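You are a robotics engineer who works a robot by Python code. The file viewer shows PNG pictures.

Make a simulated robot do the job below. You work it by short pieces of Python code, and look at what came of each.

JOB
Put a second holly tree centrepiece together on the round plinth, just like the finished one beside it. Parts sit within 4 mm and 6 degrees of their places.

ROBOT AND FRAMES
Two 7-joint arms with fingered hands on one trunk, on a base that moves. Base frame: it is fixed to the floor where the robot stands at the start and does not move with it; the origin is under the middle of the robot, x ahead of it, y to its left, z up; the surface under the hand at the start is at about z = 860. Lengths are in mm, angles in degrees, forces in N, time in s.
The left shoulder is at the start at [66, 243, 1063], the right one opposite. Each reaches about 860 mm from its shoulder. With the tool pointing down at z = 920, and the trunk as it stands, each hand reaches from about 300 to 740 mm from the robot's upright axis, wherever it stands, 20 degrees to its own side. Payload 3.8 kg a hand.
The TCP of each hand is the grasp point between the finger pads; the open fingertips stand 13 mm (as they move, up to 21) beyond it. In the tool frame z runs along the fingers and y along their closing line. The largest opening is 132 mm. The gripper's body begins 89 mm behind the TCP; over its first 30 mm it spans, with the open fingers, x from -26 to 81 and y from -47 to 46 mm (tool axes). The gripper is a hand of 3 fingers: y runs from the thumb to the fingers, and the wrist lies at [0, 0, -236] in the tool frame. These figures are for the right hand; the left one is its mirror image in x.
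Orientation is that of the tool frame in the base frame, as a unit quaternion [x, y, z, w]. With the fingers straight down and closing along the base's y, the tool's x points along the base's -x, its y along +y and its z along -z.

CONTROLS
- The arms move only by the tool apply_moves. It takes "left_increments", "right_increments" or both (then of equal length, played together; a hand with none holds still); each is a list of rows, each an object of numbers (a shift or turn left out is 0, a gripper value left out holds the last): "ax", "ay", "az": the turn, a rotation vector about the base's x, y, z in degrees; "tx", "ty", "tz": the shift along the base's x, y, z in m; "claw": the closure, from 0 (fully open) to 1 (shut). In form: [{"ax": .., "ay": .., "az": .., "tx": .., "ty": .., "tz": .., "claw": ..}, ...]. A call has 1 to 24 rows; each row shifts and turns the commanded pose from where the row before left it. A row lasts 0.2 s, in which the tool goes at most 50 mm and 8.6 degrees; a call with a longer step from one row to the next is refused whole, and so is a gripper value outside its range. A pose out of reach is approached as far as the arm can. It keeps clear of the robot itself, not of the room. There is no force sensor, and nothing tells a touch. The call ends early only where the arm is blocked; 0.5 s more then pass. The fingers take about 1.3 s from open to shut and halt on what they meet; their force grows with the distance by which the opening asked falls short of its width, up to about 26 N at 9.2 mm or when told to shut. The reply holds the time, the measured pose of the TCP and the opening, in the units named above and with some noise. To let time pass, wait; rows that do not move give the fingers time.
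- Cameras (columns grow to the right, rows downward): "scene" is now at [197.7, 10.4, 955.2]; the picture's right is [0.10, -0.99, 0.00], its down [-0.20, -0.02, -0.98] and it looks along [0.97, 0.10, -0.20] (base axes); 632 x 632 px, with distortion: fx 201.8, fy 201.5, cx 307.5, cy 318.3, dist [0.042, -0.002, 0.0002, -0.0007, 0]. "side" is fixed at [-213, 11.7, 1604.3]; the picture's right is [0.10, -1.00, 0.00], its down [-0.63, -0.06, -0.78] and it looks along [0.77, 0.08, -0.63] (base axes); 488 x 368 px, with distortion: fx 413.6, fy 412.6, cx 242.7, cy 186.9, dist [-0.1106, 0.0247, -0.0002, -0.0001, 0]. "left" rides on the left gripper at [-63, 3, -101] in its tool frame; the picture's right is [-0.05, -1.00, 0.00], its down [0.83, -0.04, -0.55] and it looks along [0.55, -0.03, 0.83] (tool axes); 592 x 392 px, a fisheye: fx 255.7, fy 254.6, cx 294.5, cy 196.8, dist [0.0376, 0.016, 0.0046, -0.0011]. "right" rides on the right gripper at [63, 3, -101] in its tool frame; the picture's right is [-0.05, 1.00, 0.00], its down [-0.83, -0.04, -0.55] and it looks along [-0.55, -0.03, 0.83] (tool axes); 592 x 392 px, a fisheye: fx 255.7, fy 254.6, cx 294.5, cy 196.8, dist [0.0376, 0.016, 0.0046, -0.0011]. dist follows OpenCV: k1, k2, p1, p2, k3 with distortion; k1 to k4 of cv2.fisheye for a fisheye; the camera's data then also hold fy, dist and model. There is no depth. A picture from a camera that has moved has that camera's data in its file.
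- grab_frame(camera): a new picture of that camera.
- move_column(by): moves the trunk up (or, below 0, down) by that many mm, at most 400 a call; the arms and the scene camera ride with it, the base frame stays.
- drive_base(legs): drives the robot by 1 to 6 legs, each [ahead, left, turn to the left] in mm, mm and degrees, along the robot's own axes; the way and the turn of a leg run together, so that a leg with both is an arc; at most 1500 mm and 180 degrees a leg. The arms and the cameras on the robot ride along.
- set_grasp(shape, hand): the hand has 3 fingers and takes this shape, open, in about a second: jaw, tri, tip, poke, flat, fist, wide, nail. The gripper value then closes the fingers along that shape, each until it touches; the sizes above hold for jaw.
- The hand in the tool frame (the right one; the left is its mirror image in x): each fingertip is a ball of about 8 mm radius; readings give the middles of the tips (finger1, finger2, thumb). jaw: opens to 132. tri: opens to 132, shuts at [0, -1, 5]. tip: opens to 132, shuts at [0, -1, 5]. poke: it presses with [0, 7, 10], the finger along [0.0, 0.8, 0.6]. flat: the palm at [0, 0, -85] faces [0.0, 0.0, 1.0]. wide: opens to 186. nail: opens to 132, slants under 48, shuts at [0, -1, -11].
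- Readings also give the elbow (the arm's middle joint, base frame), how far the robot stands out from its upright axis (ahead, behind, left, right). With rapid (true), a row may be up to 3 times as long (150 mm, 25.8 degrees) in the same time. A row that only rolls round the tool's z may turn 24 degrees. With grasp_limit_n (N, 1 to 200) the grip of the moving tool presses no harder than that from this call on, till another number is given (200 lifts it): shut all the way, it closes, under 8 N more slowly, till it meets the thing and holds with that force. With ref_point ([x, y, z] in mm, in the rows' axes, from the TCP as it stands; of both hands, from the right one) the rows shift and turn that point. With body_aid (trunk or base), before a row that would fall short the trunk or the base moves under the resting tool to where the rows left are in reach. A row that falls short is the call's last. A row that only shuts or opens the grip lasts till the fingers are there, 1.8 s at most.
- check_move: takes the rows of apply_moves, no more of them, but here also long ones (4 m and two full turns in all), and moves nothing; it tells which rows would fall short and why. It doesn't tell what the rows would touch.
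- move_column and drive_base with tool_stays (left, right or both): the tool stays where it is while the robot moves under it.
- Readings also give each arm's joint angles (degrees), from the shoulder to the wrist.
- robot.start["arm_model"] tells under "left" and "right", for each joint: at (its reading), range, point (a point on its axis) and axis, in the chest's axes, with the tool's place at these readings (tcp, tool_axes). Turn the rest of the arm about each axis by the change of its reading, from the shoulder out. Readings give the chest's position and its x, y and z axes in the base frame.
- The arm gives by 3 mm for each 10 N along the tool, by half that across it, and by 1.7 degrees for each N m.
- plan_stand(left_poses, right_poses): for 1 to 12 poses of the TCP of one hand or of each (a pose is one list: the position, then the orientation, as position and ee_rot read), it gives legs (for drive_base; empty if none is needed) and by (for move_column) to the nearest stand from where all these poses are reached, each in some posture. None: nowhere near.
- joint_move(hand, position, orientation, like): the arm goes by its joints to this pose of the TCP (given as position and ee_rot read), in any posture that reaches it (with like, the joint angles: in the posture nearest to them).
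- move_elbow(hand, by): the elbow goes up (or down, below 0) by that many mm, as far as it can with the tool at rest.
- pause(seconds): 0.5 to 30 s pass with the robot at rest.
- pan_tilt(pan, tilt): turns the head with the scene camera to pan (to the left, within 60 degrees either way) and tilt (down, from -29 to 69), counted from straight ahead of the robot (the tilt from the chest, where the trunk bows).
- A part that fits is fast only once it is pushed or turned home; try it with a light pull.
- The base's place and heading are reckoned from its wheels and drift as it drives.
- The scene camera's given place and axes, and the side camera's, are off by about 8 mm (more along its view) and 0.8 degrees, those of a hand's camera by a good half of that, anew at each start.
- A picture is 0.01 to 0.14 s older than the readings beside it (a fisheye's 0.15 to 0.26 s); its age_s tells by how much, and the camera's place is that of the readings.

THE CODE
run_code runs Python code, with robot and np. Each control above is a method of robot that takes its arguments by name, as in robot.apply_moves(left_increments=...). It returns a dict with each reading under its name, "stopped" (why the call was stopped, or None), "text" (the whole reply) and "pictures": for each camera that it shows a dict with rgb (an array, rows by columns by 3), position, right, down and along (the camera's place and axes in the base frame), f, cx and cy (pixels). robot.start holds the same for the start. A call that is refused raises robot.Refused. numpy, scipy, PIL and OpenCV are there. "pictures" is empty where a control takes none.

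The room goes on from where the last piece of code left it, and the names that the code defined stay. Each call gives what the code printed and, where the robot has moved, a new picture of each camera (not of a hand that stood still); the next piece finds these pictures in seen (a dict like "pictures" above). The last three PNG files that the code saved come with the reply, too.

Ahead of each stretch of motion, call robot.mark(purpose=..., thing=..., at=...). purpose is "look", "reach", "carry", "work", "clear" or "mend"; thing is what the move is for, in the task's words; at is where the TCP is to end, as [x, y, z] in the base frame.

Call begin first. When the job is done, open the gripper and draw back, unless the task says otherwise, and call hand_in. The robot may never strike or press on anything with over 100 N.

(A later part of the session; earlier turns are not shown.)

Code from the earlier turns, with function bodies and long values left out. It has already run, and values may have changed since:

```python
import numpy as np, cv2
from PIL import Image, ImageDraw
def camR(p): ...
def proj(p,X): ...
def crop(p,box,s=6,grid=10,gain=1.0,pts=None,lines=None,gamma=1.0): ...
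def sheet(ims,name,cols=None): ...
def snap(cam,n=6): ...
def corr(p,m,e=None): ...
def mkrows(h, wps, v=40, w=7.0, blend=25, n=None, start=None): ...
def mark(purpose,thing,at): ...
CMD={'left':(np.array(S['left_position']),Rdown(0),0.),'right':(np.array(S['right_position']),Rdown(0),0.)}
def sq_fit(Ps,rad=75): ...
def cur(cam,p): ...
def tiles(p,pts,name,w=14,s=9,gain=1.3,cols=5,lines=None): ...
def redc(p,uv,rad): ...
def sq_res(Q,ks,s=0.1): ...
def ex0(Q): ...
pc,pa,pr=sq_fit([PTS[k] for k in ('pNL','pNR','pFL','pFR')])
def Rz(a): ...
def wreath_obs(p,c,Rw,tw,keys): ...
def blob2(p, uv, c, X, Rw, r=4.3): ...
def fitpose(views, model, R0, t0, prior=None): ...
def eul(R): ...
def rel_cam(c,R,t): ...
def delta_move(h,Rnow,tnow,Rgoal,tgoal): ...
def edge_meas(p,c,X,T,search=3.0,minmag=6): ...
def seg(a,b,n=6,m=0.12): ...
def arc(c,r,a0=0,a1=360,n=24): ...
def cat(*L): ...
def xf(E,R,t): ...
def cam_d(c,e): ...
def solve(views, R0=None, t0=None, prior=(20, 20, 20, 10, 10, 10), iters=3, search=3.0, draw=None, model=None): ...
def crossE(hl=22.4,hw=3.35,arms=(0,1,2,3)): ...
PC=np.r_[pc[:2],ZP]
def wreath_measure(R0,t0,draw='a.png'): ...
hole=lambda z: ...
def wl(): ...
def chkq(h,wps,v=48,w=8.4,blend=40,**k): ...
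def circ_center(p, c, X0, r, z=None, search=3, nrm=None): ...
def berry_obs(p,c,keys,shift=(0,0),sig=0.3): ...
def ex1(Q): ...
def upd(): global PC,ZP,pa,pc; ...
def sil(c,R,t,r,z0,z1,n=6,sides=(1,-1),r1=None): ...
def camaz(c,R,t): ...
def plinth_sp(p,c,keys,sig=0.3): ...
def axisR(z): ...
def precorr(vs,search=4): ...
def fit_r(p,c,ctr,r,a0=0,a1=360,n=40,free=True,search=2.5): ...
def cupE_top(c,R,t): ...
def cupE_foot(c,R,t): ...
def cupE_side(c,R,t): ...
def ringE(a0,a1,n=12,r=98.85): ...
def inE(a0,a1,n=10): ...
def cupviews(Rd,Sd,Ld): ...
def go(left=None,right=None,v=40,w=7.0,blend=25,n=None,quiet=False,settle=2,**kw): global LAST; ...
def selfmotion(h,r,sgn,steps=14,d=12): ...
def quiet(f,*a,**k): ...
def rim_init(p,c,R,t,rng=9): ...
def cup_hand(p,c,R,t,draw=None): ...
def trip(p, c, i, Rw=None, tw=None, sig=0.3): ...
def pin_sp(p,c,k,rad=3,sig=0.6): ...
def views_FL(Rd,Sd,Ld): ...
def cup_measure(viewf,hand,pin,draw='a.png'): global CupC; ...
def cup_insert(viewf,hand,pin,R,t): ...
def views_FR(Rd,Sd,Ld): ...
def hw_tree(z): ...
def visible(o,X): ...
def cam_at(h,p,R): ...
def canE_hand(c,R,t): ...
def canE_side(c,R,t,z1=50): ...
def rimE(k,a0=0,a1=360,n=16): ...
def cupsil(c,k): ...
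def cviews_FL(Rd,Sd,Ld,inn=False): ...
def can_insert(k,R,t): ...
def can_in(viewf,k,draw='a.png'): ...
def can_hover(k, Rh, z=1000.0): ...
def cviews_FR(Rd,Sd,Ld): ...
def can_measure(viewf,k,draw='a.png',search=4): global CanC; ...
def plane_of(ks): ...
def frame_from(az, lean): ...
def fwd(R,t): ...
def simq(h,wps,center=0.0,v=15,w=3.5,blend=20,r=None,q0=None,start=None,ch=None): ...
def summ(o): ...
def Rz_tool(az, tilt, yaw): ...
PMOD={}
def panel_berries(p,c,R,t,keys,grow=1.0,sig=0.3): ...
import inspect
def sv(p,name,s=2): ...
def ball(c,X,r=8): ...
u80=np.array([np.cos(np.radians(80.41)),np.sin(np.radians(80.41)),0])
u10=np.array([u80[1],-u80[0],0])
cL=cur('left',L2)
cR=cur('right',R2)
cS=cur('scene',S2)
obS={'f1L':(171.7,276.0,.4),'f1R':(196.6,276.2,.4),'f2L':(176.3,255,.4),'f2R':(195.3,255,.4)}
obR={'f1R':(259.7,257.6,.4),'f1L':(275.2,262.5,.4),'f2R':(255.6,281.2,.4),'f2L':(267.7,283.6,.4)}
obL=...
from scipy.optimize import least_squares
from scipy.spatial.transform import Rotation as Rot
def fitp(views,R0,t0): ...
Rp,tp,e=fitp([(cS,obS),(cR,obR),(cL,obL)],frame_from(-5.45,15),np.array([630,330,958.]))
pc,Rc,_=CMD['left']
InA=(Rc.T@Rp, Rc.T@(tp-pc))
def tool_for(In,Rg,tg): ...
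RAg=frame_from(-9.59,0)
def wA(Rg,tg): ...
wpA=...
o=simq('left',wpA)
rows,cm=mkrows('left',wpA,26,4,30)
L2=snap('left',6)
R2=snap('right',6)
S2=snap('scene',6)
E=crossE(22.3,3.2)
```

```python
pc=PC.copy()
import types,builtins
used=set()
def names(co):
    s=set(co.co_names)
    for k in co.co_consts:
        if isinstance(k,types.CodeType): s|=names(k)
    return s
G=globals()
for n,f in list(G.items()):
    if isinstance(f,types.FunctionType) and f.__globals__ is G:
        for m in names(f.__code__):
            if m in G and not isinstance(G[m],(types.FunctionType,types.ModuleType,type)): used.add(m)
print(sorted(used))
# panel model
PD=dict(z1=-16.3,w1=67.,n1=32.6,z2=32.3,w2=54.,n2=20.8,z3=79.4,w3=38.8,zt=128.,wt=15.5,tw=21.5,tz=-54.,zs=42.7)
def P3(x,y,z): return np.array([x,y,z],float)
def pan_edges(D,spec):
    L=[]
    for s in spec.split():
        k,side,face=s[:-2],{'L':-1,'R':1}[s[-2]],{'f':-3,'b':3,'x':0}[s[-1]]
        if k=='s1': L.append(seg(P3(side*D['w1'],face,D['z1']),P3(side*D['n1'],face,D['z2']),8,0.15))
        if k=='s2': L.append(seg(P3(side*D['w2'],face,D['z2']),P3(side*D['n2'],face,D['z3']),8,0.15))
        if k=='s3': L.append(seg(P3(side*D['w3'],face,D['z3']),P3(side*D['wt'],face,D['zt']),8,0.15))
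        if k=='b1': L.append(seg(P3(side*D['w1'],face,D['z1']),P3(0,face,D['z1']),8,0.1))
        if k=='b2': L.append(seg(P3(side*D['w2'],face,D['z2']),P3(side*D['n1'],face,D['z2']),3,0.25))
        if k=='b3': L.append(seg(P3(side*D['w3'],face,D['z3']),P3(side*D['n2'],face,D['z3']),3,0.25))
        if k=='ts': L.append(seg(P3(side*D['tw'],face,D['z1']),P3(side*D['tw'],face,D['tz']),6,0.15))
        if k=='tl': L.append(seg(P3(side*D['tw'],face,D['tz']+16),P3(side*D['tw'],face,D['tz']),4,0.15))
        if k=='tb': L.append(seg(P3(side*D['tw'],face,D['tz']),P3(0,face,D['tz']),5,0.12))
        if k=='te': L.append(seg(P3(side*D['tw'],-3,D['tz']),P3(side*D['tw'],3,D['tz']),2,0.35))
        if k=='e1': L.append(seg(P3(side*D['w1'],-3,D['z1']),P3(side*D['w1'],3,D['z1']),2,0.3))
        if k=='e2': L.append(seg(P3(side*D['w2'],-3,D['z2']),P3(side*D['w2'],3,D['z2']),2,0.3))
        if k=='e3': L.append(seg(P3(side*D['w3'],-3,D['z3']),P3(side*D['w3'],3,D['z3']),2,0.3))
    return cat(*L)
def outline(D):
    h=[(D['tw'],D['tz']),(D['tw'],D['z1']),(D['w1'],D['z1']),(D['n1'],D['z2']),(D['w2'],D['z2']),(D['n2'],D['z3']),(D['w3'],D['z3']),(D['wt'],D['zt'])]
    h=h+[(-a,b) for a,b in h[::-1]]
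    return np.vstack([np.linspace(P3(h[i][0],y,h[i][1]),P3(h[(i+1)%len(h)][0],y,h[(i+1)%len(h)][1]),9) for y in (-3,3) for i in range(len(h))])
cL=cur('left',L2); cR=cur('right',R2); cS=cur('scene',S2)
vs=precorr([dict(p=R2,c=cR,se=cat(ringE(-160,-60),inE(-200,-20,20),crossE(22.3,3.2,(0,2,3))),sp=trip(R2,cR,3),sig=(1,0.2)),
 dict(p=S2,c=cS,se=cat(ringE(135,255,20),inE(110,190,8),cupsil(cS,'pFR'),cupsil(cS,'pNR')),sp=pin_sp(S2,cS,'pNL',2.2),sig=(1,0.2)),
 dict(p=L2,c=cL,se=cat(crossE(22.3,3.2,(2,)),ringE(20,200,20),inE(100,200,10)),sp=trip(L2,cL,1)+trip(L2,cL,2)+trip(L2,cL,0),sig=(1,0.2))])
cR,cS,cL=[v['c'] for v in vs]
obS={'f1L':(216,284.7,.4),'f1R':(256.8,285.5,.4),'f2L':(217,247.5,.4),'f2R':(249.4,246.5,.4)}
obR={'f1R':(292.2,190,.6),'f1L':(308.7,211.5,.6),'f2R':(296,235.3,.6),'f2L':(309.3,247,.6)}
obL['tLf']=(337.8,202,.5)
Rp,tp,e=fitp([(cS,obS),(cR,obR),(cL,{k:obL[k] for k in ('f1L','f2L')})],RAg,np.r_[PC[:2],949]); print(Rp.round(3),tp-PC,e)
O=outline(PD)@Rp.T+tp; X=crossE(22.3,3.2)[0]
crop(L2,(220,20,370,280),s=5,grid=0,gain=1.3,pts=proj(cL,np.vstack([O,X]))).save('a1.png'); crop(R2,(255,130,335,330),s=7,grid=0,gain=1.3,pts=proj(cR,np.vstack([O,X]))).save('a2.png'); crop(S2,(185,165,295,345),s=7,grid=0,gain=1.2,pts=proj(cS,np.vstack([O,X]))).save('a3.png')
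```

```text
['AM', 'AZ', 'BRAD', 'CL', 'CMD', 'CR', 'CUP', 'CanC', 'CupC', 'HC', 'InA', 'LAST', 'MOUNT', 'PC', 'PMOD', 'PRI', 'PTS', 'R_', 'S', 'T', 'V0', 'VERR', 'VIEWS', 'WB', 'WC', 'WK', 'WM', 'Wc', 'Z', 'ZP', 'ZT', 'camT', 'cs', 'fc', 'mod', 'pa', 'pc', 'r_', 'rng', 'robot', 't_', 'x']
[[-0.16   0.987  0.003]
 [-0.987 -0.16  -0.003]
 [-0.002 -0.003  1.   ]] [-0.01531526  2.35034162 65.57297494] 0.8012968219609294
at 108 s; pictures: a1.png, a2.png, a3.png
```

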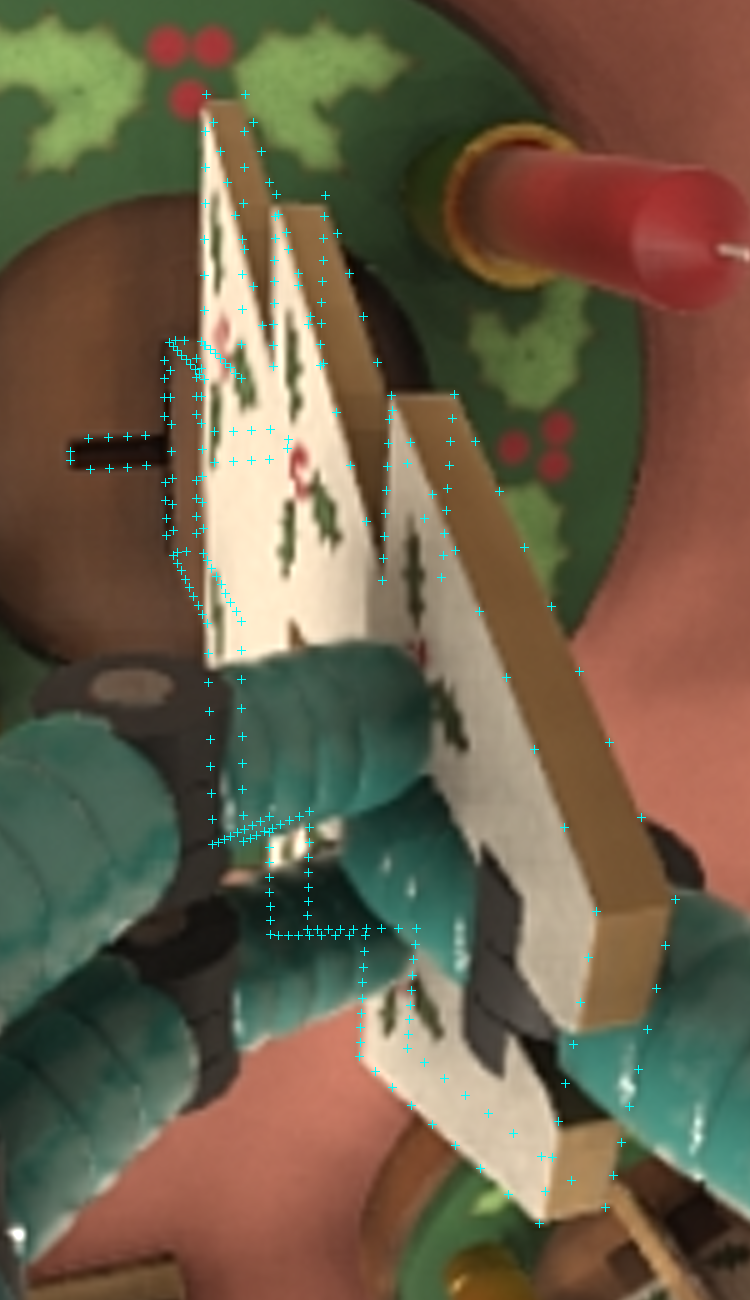

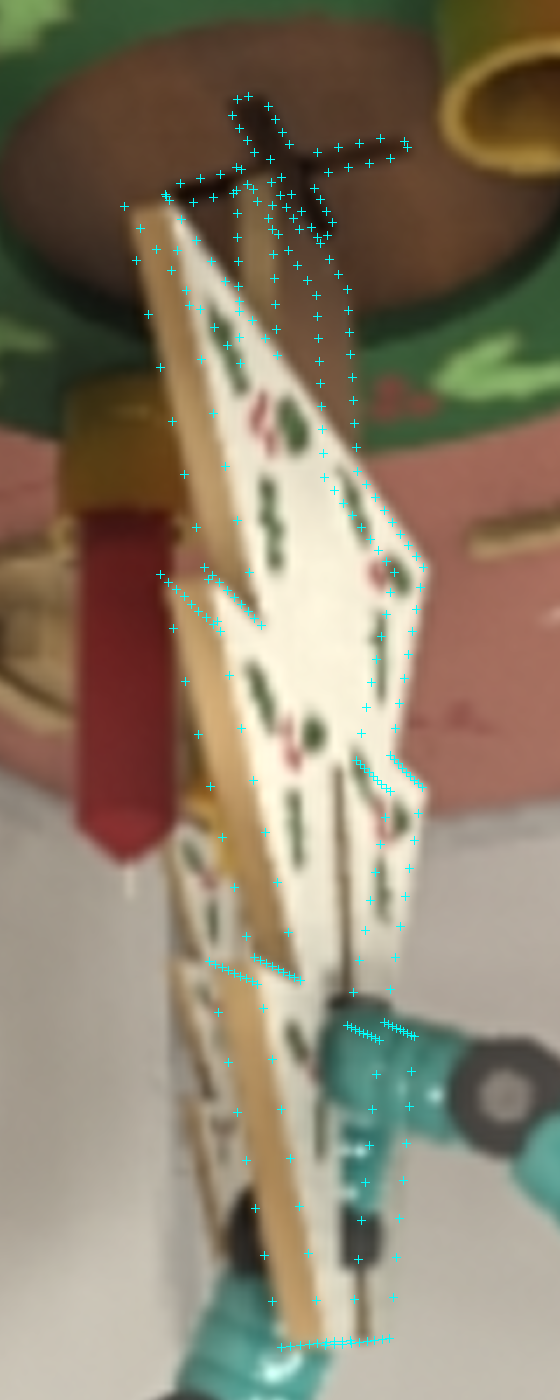

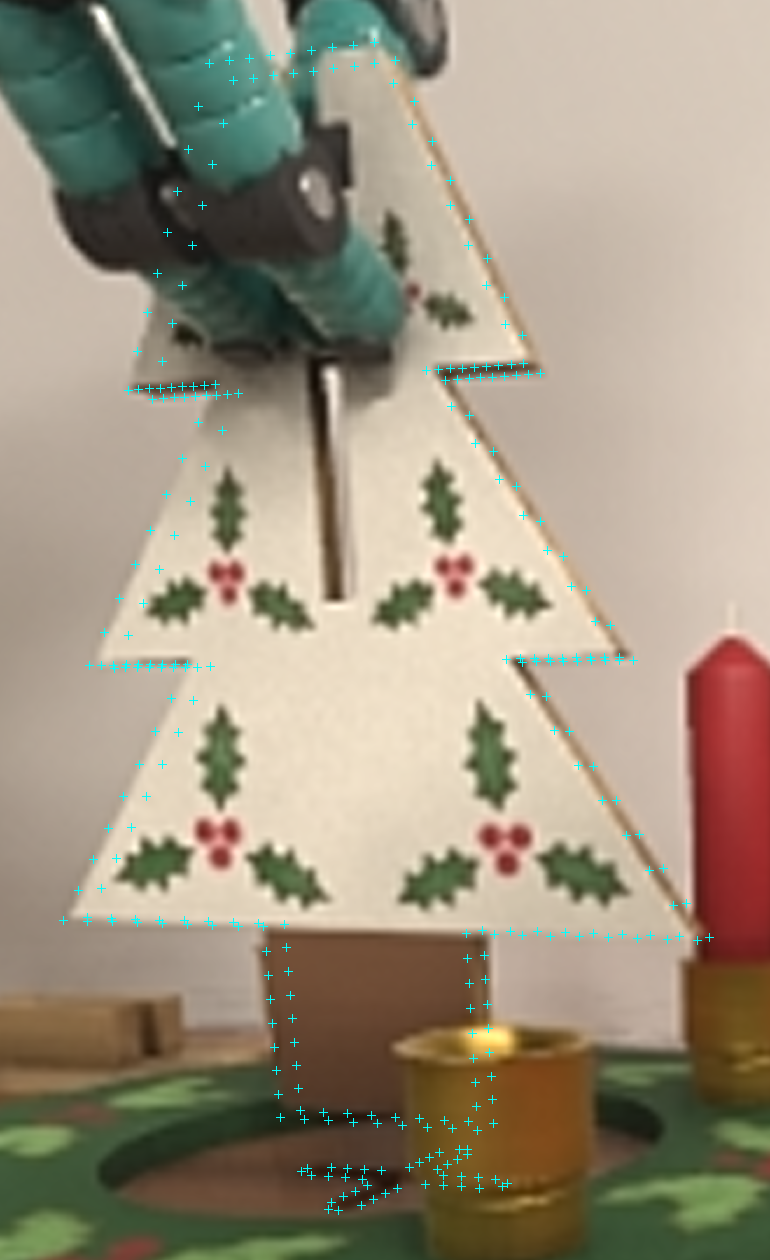

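```python
from scipy.ndimage import map_coordinates, gaussian_filter
def pcam(c,d):
    c=dict(c); Q=Rot.from_rotvec(np.radians(d[3:])).as_matrix(); c['position']=c['position']+d[:3]
    for k in ('right','down','along'): c[k]=Q@c[k]
    return c
def edge_meas(img,c,W,Tg,search):
    uv=proj(c,W); t2=proj(c,W+0.5*Tg)-uv; t2/=np.linalg.norm(t2,axis=1,keepdims=True); n=np.c_[-t2[:,1],t2[:,0]]
    s=np.arange(-search-1,search+1.01,0.125); out=np.zeros(len(W)); st=np.zeros(len(W))
    P=uv[:,None,None,:]+s[None,:,None,None]*n[:,None,None,:]+np.array([-1,0,1.])[None,None,:,None]*t2[:,None,None,:]*0.8
    V=np.stack([map_coordinates(img[...,k],[P[...,1],P[...,0]],order=3,mode='nearest').mean(2) for k in range(3)],-1)
    g=np.linalg.norm(V[:,8:]-V[:,:-8],axis=2); sc=s[4:-4]
    gw=g*np.exp(-0.5*(sc/(search*0.9))**2)[None]
    for i in range(len(W)):
        j=np.argmax(gw[i])
        while 0<j<len(sc)-1 and max(g[i,j-1],g[i,j+1])>g[i,j]: j+=1 if g[i,j+1]>g[i,j-1] else -1
        out[i]=sc[j]; st[i]=g[i,j] if 0<j<len(sc)-1 else 0
    return uv+out[:,None]*n,n,st
def efit(views,R0,t0,D0=None,free={},prior=(10,10,10,8,8,8),search=2.5,iters=4,thr=4,verbose=True,pm=None):
    # views: p,c,oe(D,c,R,t)->edges in object frame, se static edges, sp static points, op {key:(u,v,sig)}
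    D0=dict(D0 or {}); fk=list(free); nv=len(views); pm=pm or PMOD
    def un(x):
        R=Rot.from_rotvec(np.radians(x[3:6])).as_matrix()@R0; t=t0+x[:3]; D=dict(D0)
        for i,k in enumerate(fk): D[k]=D0[k]+x[6+i]
        return R,t,D,[pcam(v['c'],x[6+len(fk)+6*i:12+len(fk)+6*i]) for i,v in enumerate(views)]
    def world(v,c,R,t,D):
        L=[]
        if v.get('oe'): E=v['oe'](D,c,R,t); L.append((E[0]@R.T+t,E[1]@R.T))
        if v.get('se') is not None: L.append(v['se'])
        return (np.vstack([l[0] for l in L]),np.vstack([l[1] for l in L])) if L else (np.zeros((0,3)),np.zeros((0,3)))
    sg=np.r_[prior,[free[k] for k in fk],np.concatenate([[v.get('sig',(1,0.2))[0]]*3+[v.get('sig',(1,0.2))[1]]*3 for v in views])]
    x=np.zeros(len(sg))
    for it in range(iters):
        R,t,D,cs=un(x); M=[]
        for v,c in zip(views,cs):
            W,Tg=world(v,c,R,t,D)
            M.append(edge_meas(v['p']['rgb'],c,W,Tg,search if it<iters-2 else min(search,1.5)) if len(W) else None)
        def res(x,parts=False):
            R,t,D,cs=un(x); r=[]
            for v,c,m in zip(views,cs,M):
                if m is not None:
                    W,_=world(v,c,R,t,D); r.append(((proj(c,W)-m[0])*m[1]).sum(1)*(m[2]>thr)/0.35)
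                for X,uv,s in v.get('sp',[]): r.append((proj(c,X)[0]-uv)/s)
                for k,o in v.get('op',{}).items(): r.append((proj(c,R@pm[k]+t)[0]-o[:2])/o[2])
            r=np.concatenate(r); r=np.sign(r)*np.sqrt(2*np.log1p(r*r/2))*1.0
            return np.r_[r,x/sg]
        s=least_squares(res,x); x=s.x
    R,t,D,cs=un(x); sd=np.sqrt(np.diag(np.linalg.inv(s.jac.T@s.jac)))
    if verbose:
        print('rms %.2f'%np.sqrt(np.mean(s.fun**2)),'sd',sd[:6].round(2),{k:(round(D[k],2),round(sd[6+i],2)) for i,k in enumerate(fk)})
    for i,(v,c,m) in enumerate(zip(views,cs,M)):
        if v.get('box') is not None:
            W,_=world(v,c,R,t,D); b=v['box']; sc=v.get('s',max(2,int(min(1300/(b[3]-b[1]),1100/(b[2]-b[0])))))
            im=crop(v['p'],b,s=sc,grid=0,gain=v.get('gain',1.3)); dr=ImageDraw.Draw(im)
            if m is not None:
                for a,q,st in zip(proj(c,W),m[0],m[2]):
                    A=(a+0.5-np.array(b[:2]))*sc; Q=(q+0.5-np.array(b[:2]))*sc
                    dr.ellipse([A[0]-1.5,A[1]-1.5,A[0]+1.5,A[1]+1.5],fill=(0,255,255) if st>thr else (0,0,255))
                    if st>thr: dr.line([*A,*Q],fill=(255,0,255))
            im.save('a%d.png'%(i+1))
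    return R,t,D,cs
from PIL import ImageDraw
def viewsA(R2,S2,L2,R,t,tab=True):
    cL=cur('left',L2); cR=cur('right',R2); cS=cur('scene',S2)
    vs=precorr([dict(p=R2,c=cR,se=cat(ringE(-160,-60),inE(-200,-20,20),crossE(22.3,3.2,(0,2,3) if tab else (2,))),sp=trip(R2,cR,3),sig=(1,0.2)),
     dict(p=S2,c=cS,se=cat(ringE(135,255,20),inE(110,190,8),cupsil(cS,'pFR'),cupsil(cS,'pNR')),sp=pin_sp(S2,cS,'pNL',2.2),sig=(1,0.2)),
     dict(p=L2,c=cL,se=cat(crossE(22.3,3.2,(2,)),ringE(20,200,20),inE(100,200,10)),sp=trip(L2,cL,1)+trip(L2,cL,2)+trip(L2,cL,0),sig=(1,0.2))])
    vs[0].update(oe=lambda D,c,R,t:pan_edges(D,'s1Rf s1Rb s2Rf s2Rb s3Rf s3Rb s1Lf b1Lf b1Rf e1Rx e2Rx'+(' tlRf tlRb teRx tlLf' if tab else '')),box=(255,130,335,330))
    vs[1].update(oe=lambda D,c,R,t:pan_edges(D,'s1Lf s2Lf s1Rf s2Rf s3Rf b1Lf b1Rf b2Lf b2Rf b3Rf'+(' tsLf tbLf' if tab else '')),box=(185,165,295,345),op=panel_berries(S2,vs[1]['c'],R,t,['f1L','f1R','f2L','f2R']))
    vs[2].update(oe=lambda D,c,R,t:pan_edges(D,'s1Lf s1Lb s2Lf s2Lb s3Lf s3Lb e1Lx e2Lx e3Lx'),box=(220,20,370,280))
    return vs
vs=viewsA(R2,S2,L2,Rp,tp)
Rp2,tp2,PD2,cs2=efit(vs,Rp,tp,PD,free={k:1.5 for k in PD if k!='zs'},iters=5)
print(Rp2.round(4)); print(Rz(pa).T@(tp2+Rp2@[0,0,PD2['tz']]-PC), eul(Rp2) if 0 else np.degrees(Rot.from_matrix(Rp2@RAg.T).as_rotvec()))
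```

```text
Traceback (most recent call last):
  File "code90", line 72, in <module>
    vs=viewsA(R2,S2,L2,Rp,tp)
  File "code90", line 65, in viewsA
    vs=precorr([dict(p=R2,c=cR,se=cat(ringE(-160,-60),inE(-200,-20,20),crossE(22.3,3.2,(0,2,3) if tab else (2,))),sp=trip(R2,cR,3),sig=(1,0.2)),
  File "code39", line 8, in precorr
    with contextlib.redirect_stdout(io.StringIO()): _,_,cs=solve([w],search=search,iters=3)
                                                           ~~~~~^^^^^^^^^^^^^^^^^^^^^^^^^^^
TypeError: edge_meas() takes 5 positional arguments but 6 were given
at 108 s; pictures: none, as the robot has not moved
```

```python
import dis
print(names(solve.__code__))
for n,f in list(G.items()):
    if isinstance(f,types.FunctionType) and f.__globals__ is G and n not in('efit',):
        nm=names(f.__code__)
        if {'edge_meas','pcam','outline','P3','ball','sv','tool_for','names','wA','fitp'}&nm: print(n,{'edge_meas','pcam','outline','P3','ball','sv','tool_for','names','wA','fitp'}&nm)
solve_old=solve
def solve(views,R0=None,t0=None,prior=(20,20,20,10,10,10),iters=3,search=3.0,draw=None,model=None):
    vs=[]
    for v in views:
        w=dict(v)
        if v.get('oe') is not None: w['oe']=(lambda D,c,R,t,f=v['oe']: f(c,R,t) if callable(f) else f)
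        if not draw: w['box']=None
        vs.append(w)
    R,t,_,cs=efit(vs,np.eye(3) if R0 is None else R0,np.zeros(3) if t0 is None else np.array(t0,float),prior=prior,search=search,iters=iters+1,pm=model)
    return R,t,cs
vs=viewsA(R2,S2,L2,Rp,tp)
Rp2,tp2,PD2,cs2=efit(vs,Rp,tp,PD,free={k:1.5 for k in PD if k!='zs'},iters=5)
print(Rp2.round(4)); print(Rz(pa).T@(tp2+Rp2@[0,0,PD2['tz']]-PC), np.degrees(Rot.from_matrix(Rp2@RAg.T).as_rotvec()))
```

```text
{'Draw', 'append', 'radians', 'sum', 'min', 'int', 'range', 'jac', 'linalg', 'diag', 'enumerate', 'concatenate', 'cam_d', 'xf', 'x', 'edge_meas', 'float', 'sqrt', 'abs', 'np', 'crop', 'ImageDraw', 'median', 'callable', 'least_squares', 'round', 'T', 'proj', 'max', 'array', 'list', 'eul', 'cv2', 'astype', 'len', 'eye', 'get', 'r_', 'ellipse', 'values', 'print', 'ravel', 'zip', 'zeros', 'items', 'sheet', 'Rodrigues', 'pinv'}
solve {'edge_meas'}
circ_center {'edge_meas'}
fit_r {'edge_meas'}
wA {'tool_for'}
names {'names'}
pan_edges {'P3'}
outline {'P3'}
rms 0.68 sd [0.16 0.14 0.3  0.1  0.11 0.12] {'z1': (np.float64(-16.51), np.float64(0.26)), 'w1': (np.float64(66.22), np.float64(0.19)), 'n1': (np.float64(32.2), np.float64(0.3)), 'z2': (np.float64(32.7), np.float64(0.28)), 'w2': (np.float64(53.1), np.float64(0.19)), 'n2': (np.float64(20.89), np.float64(0.28)), 'z3': (np.float64(79.45), np.float64(0.3)), 'w3': (np.float64(39.18), np.float64(0.2)), 'zt': (np.float64(127.77), np.float64(1.35)), 'wt': (np.float64(15.05), np.float64(0.71)), 'tw': (np.float64(21.82), np.float64(0.27)), 'tz': (np.float64(-52.26), np.float64(0.33))}
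[[-0.1583  0.9874  0.0061]
 [-0.9874 -0.1583 -0.0055]
 [-0.0045 -0.0069  1.    ]]
[-0.93771395  2.30584887 13.8161551 ] [0.31821357 0.34637071 0.48229337]
at 108 s; pictures: a1.png, a2.png, a3.png
```

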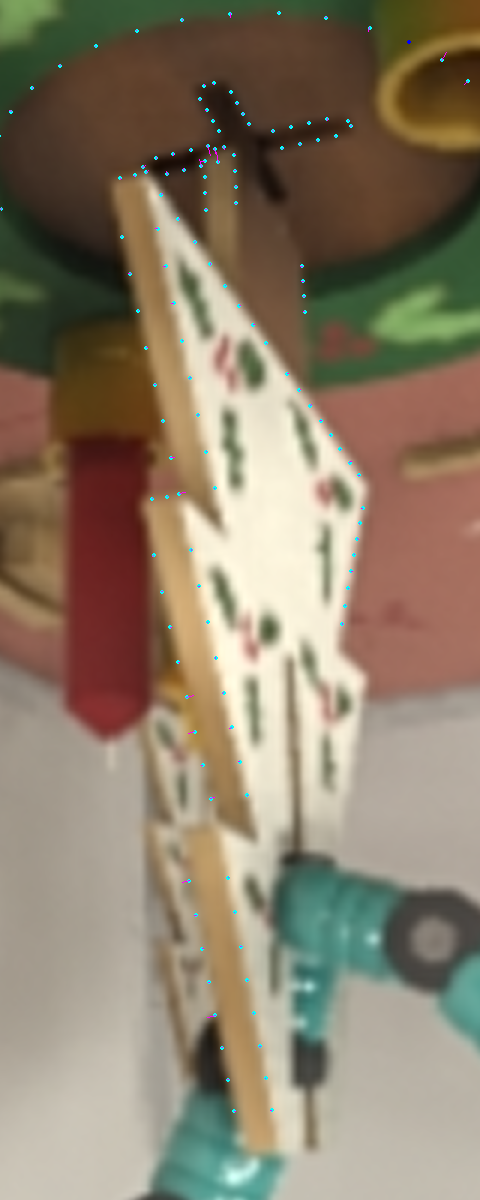

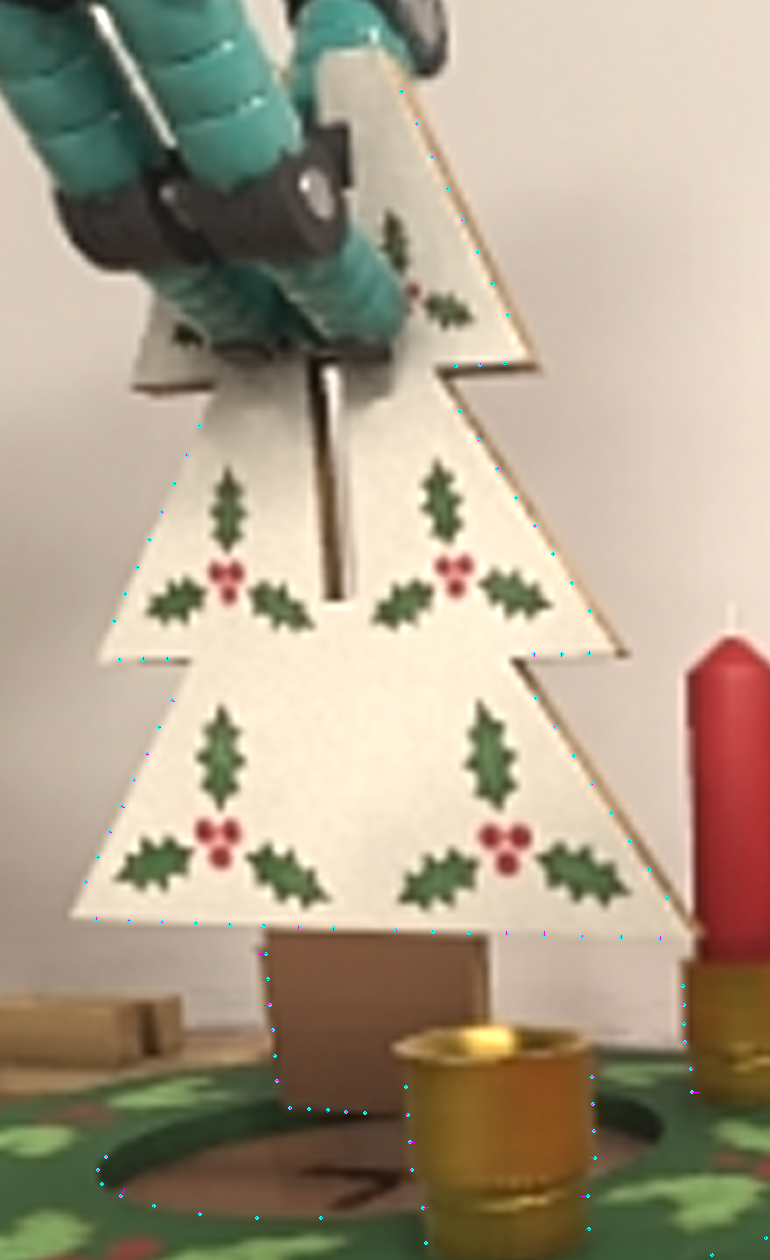

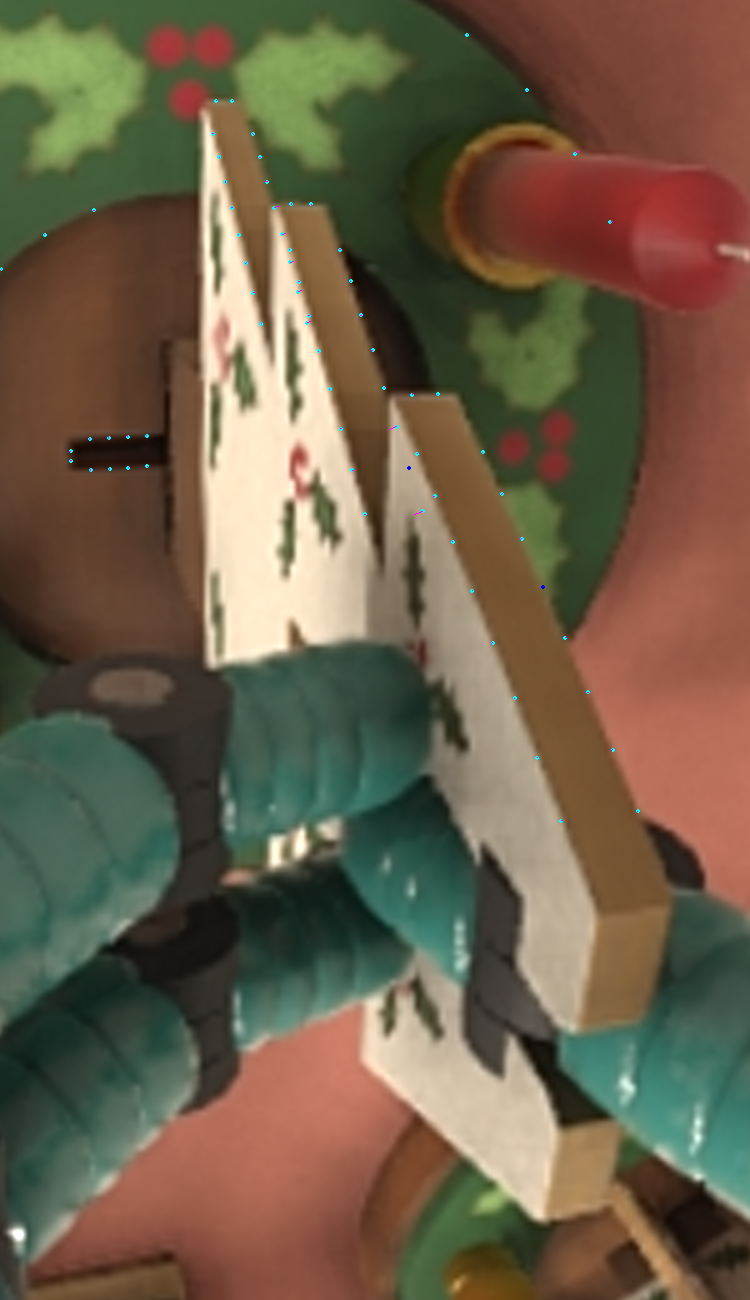

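```python
PD=dict(PD2); PD['tw']=21.9
def tabA(R,t): return t+R@[0,0,PD['tz']]
p,R=delta_move('left',Rp2,tabA(Rp2,tp2),RAg,PC+[0,0,2.2])
print(p-CMD['left'][0])
r=go(left=[(p,R,None)],n=3,settle=3)
def measA(R,t,tab=True):
    global L2,R2,S2
    L2=snap('left',8); R2=snap('right',8); S2=snap('scene',8)
    vs=viewsA(R2,S2,L2,R,t,tab)
    R,t,_,cs=efit(vs,R,t,PD,iters=5,search=3)
    print('tab - slot',(Rz(pa).T@(tabA(R,t)-PC)).round(2),'rot',(Rz(pa).T@np.degrees(Rot.from_matrix(R@RAg.T).as_rotvec())).round(2))
    return R,t,cs
Rp3,tp3,cs3=measA(RAg,PC+[0,0,2.2-PD['tz']])
```

```text
[ -0.32114094  -1.58637757 -11.6534    ]
t 109.2 stopped None
left [ 454.   132.9 1031.1] err [-1.1 -0.5  0.8] [-0.06 -0.07  0.12] w 0.0 tips [[-11.9, 2.4, 2.8], [11.6, 1.9, 4.3], [0.8, -5.7, 1.5]] q [124.8, 71.4, -62.7, 121.7, -79.5, 94.9, 69.9] elbow [322.4, 429.7, 1191.2]
chest [41.5, 0.3, 1075.3] [0.894, 0.0, -0.4481] base [-1.1, -0.1, -0.2] out [497.0, 280.0, 496.0, 479.0]
rms 0.67 sd [0.14 0.13 0.18 0.1  0.11 0.1 ] {}
tab - slot [ 0.97 -0.43  2.2 ] rot [-0.12 -0.19 -0.02]
at 109 s; pictures: scene, left, side, a1.png, a2.png, a3.png
```

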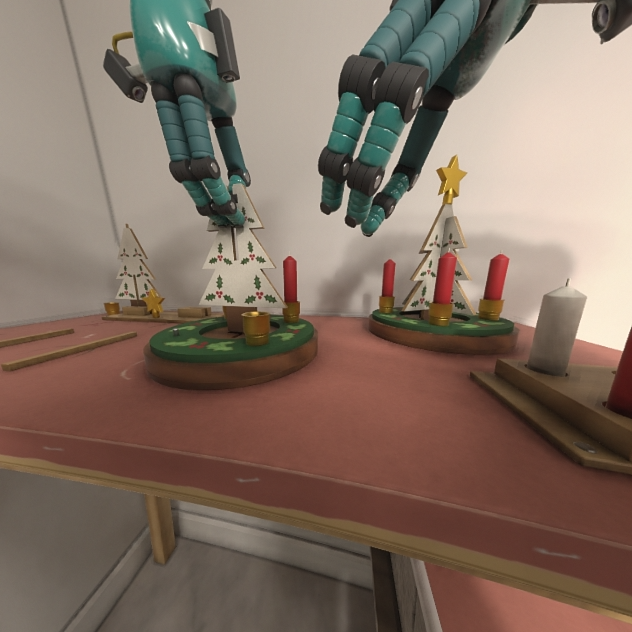

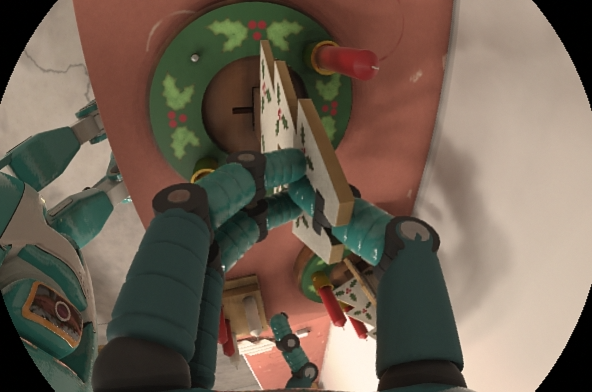

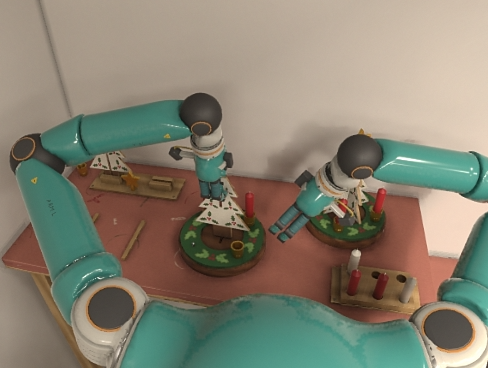

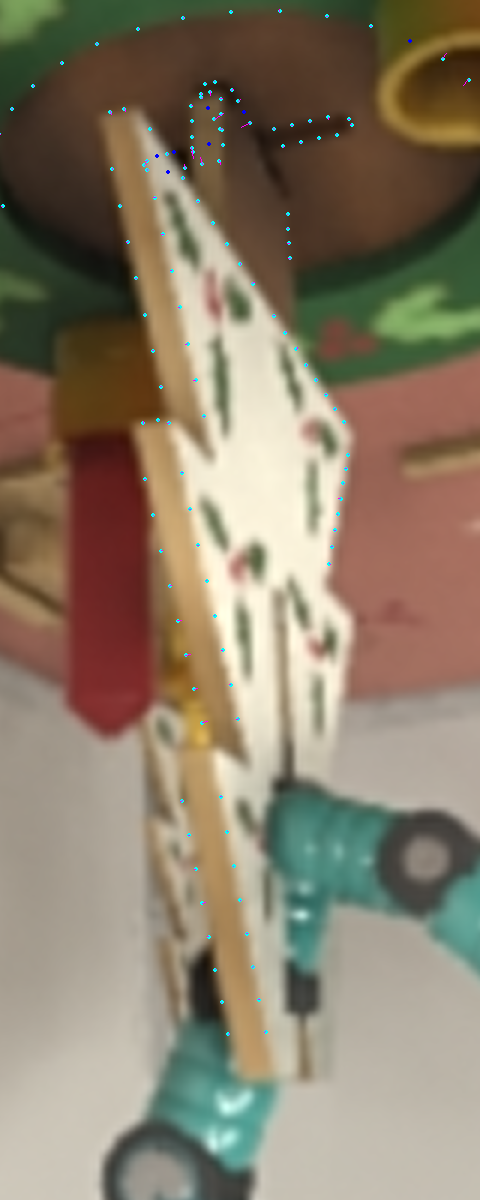

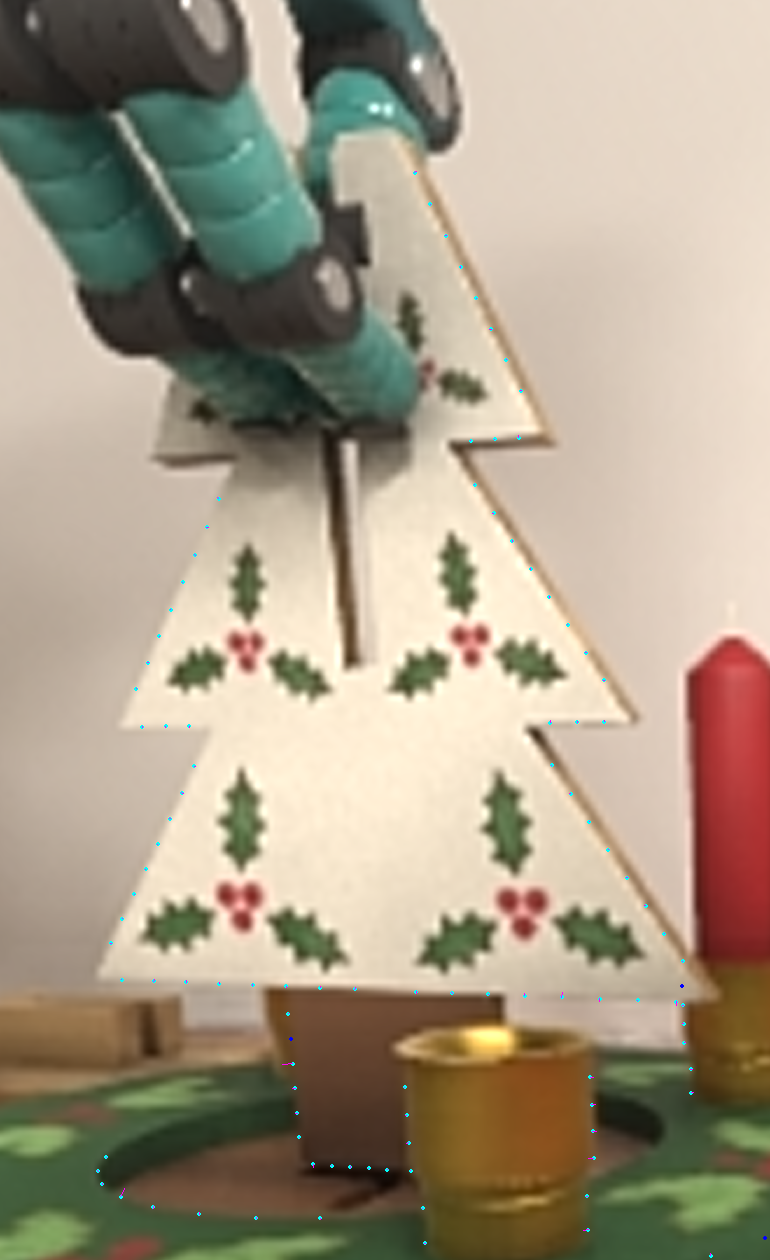

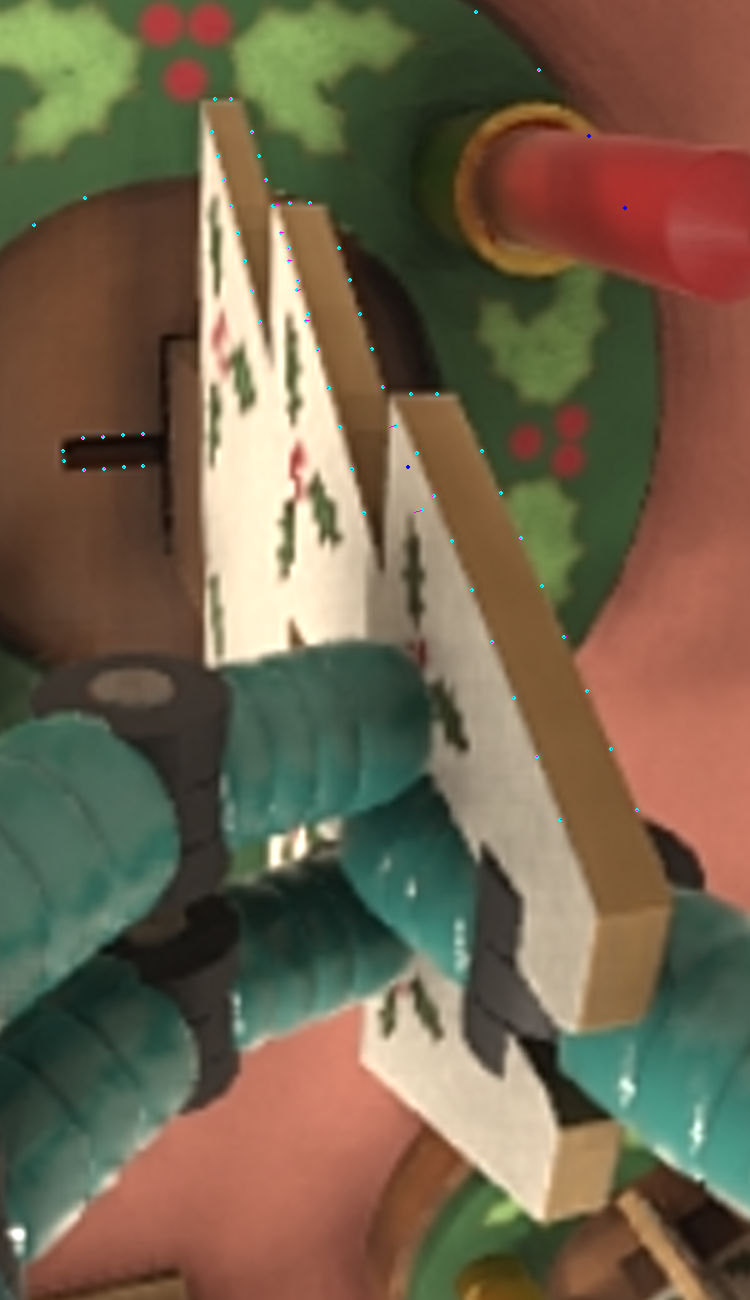

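```python
p,R=delta_move('left',Rp3,tabA(Rp3,tp3),RAg,PC+[0,0,1.4]+u10*0.1)
print(p-CMD['left'][0])
r=go(left=[(p,R,None)],n=1,settle=1,quiet=True)
r=go(left=[(p-[0,0,5],R,None)],n=3,settle=2)
Rp3,tp3,cs3=measA(RAg,PC+[0,0,-2-PD['tz']],tab=False)
```

```text
[-0.35657429  0.18216965 -0.77818972]
t 111.0 stopped None
left [ 452.9  132.7 1025.2] err [-1.8 -0.9  0.7] [-0.21 -0.24  0.1 ] w 0.0 tips [[-11.9, 2.4, 2.8], [11.6, 1.9, 4.3], [0.8, -5.7, 1.5]] q [124.2, 71.6, -62.9, 122.4, -80.1, 94.4, 70.3] elbow [320.8, 432.9, 1190.4]
chest [41.5, 0.3, 1075.3] [0.894, 0.0, -0.4481] base [-1.1, -0.1, -0.2] out [497.0, 280.0, 497.0, 479.0]
rms 0.62 sd [0.13 0.13 0.18 0.1  0.11 0.1 ] {}
tab - slot [ 0.08 -0.34 -3.96] rot [-0.18 -0.05  0.05]
at 111 s; pictures: scene, left, side, a1.png, a2.png, a3.png
```

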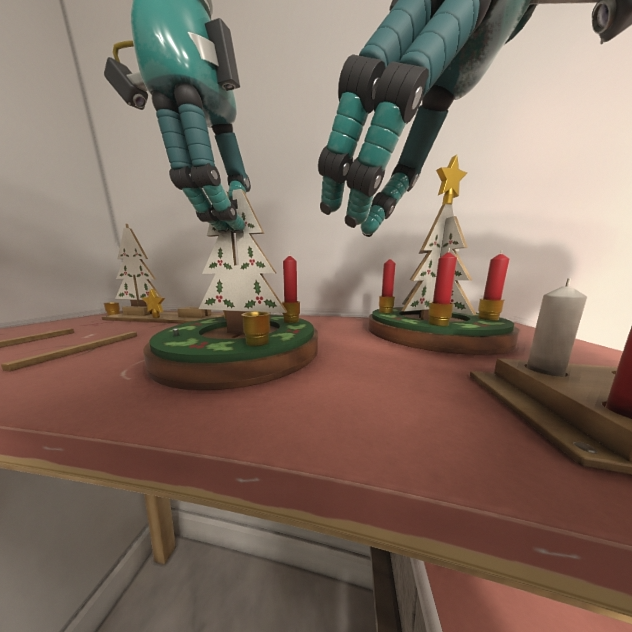

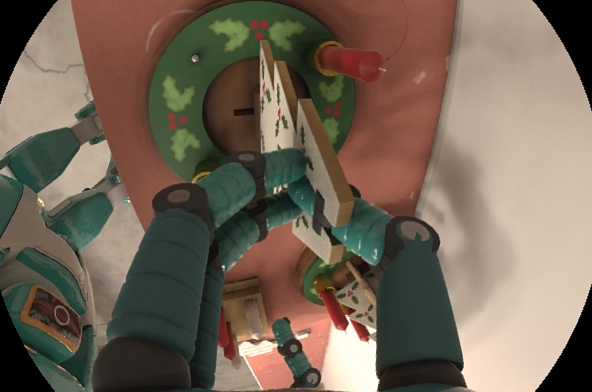

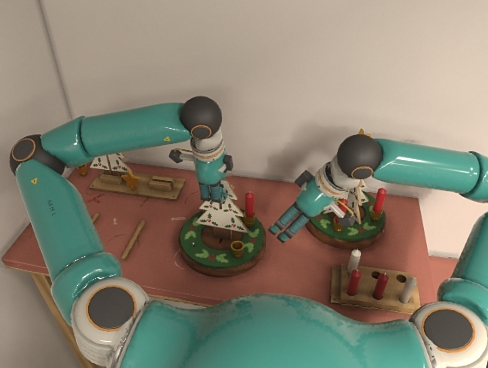

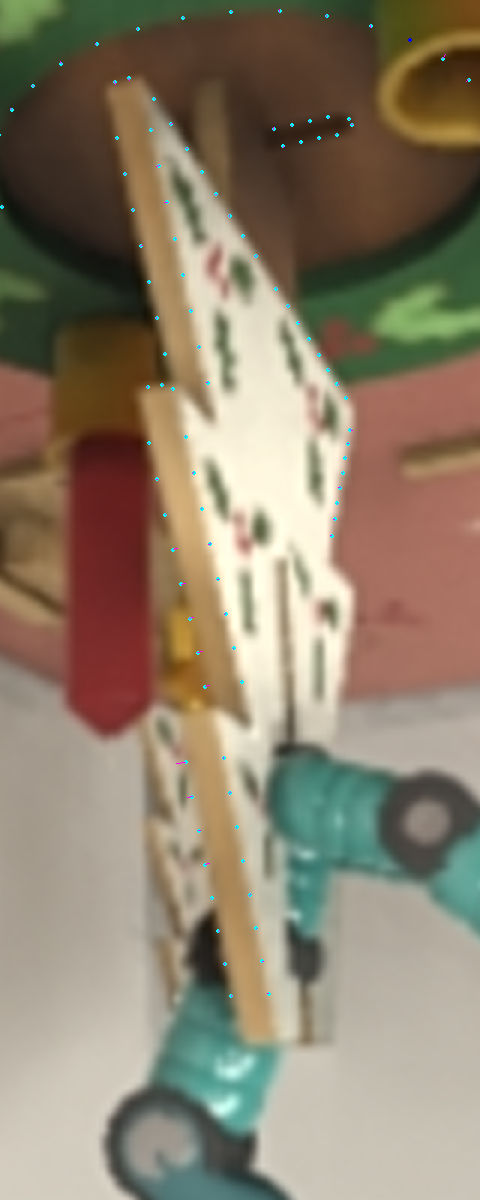

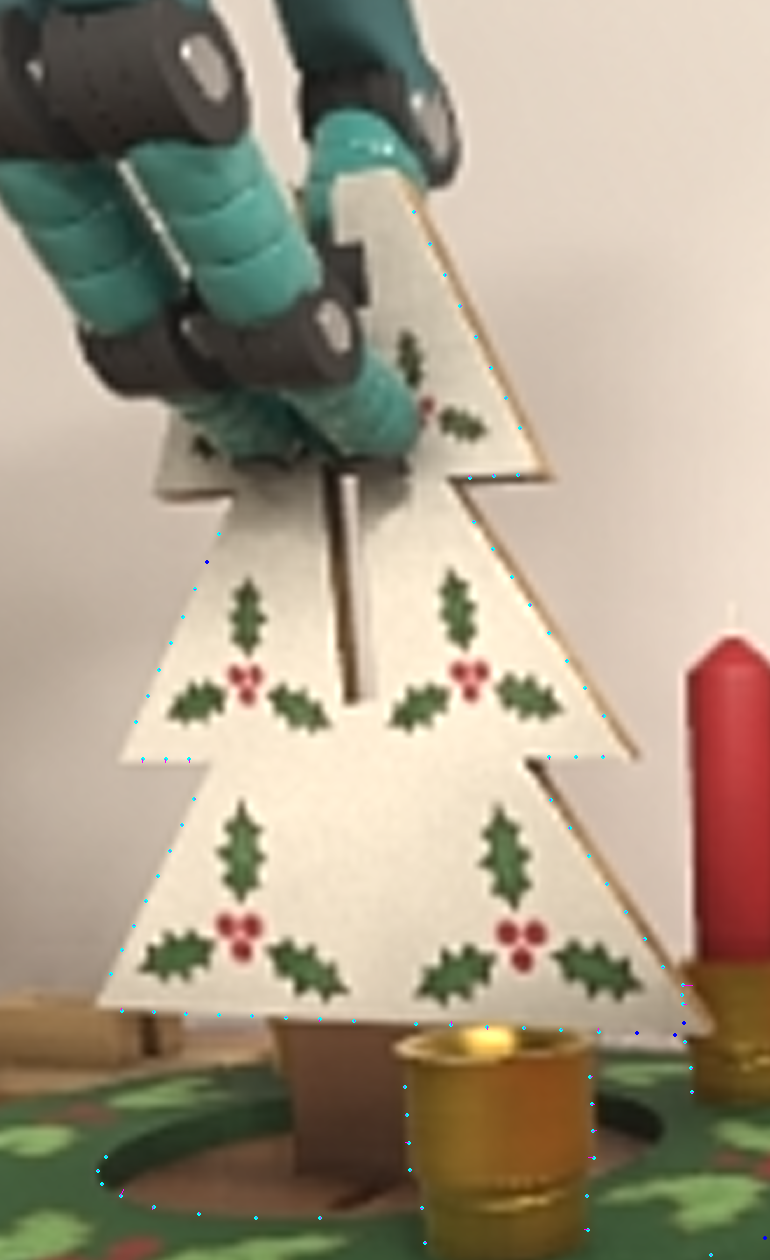

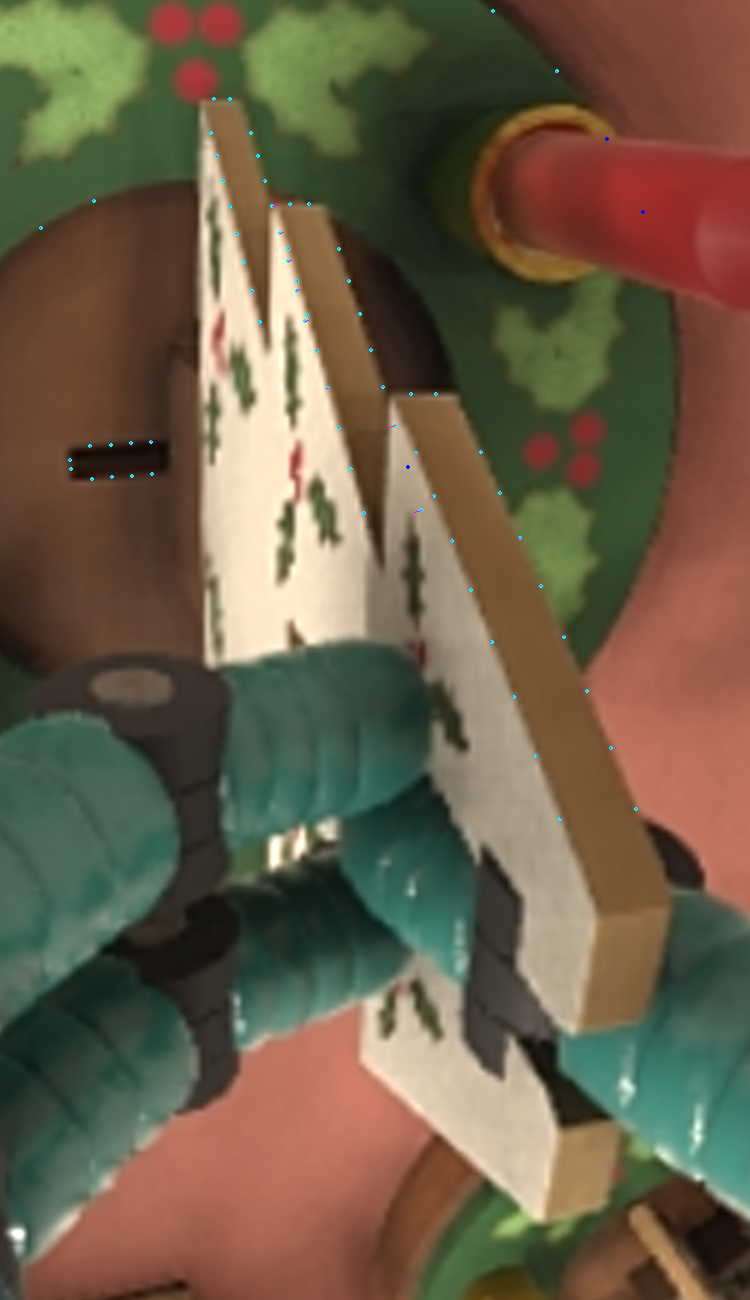

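```python
p,R,_=CMD['left']
mark('work','tree panel with the slot from the top',p-[0,0,15])
r=go(left=[(p+[0.2,0.3,-15],R,None)],n=5,settle=2)
Rp3,tp3,cs3=measA(RAg,PC+[0,0,-16-PD['tz']],tab=False); print(tp3)
```

```text
t 112.5 stopped None
left [ 454.8  133.  1013. ] err [-0.1 -0.9  3.5] [-0.12 -0.17  0.11] w 0.0 tips [[-11.9, 2.4, 2.8], [11.6, 1.9, 4.3], [0.8, -5.7, 1.5]] q [122.8, 71.5, -63.4, 123.4, -81.5, 93.5, 70.8] elbow [323.8, 431.4, 1184.1]
chest [41.2, 0.2, 1075.4] [0.8942, 0.0001, -0.4477] base [-1.1, -0.1, -0.2] out [497.0, 280.0, 498.0, 479.0]
rms 0.61 sd [0.12 0.12 0.18 0.1  0.11 0.1 ] {}
tab - slot [  0.08   0.38 -15.71] rot [-0.03 -0.08  0.03]
[460.41611808 131.89185756 920.07985056]
at 113 s; pictures: scene, left, side, a1.png, a2.png, a3.png
```

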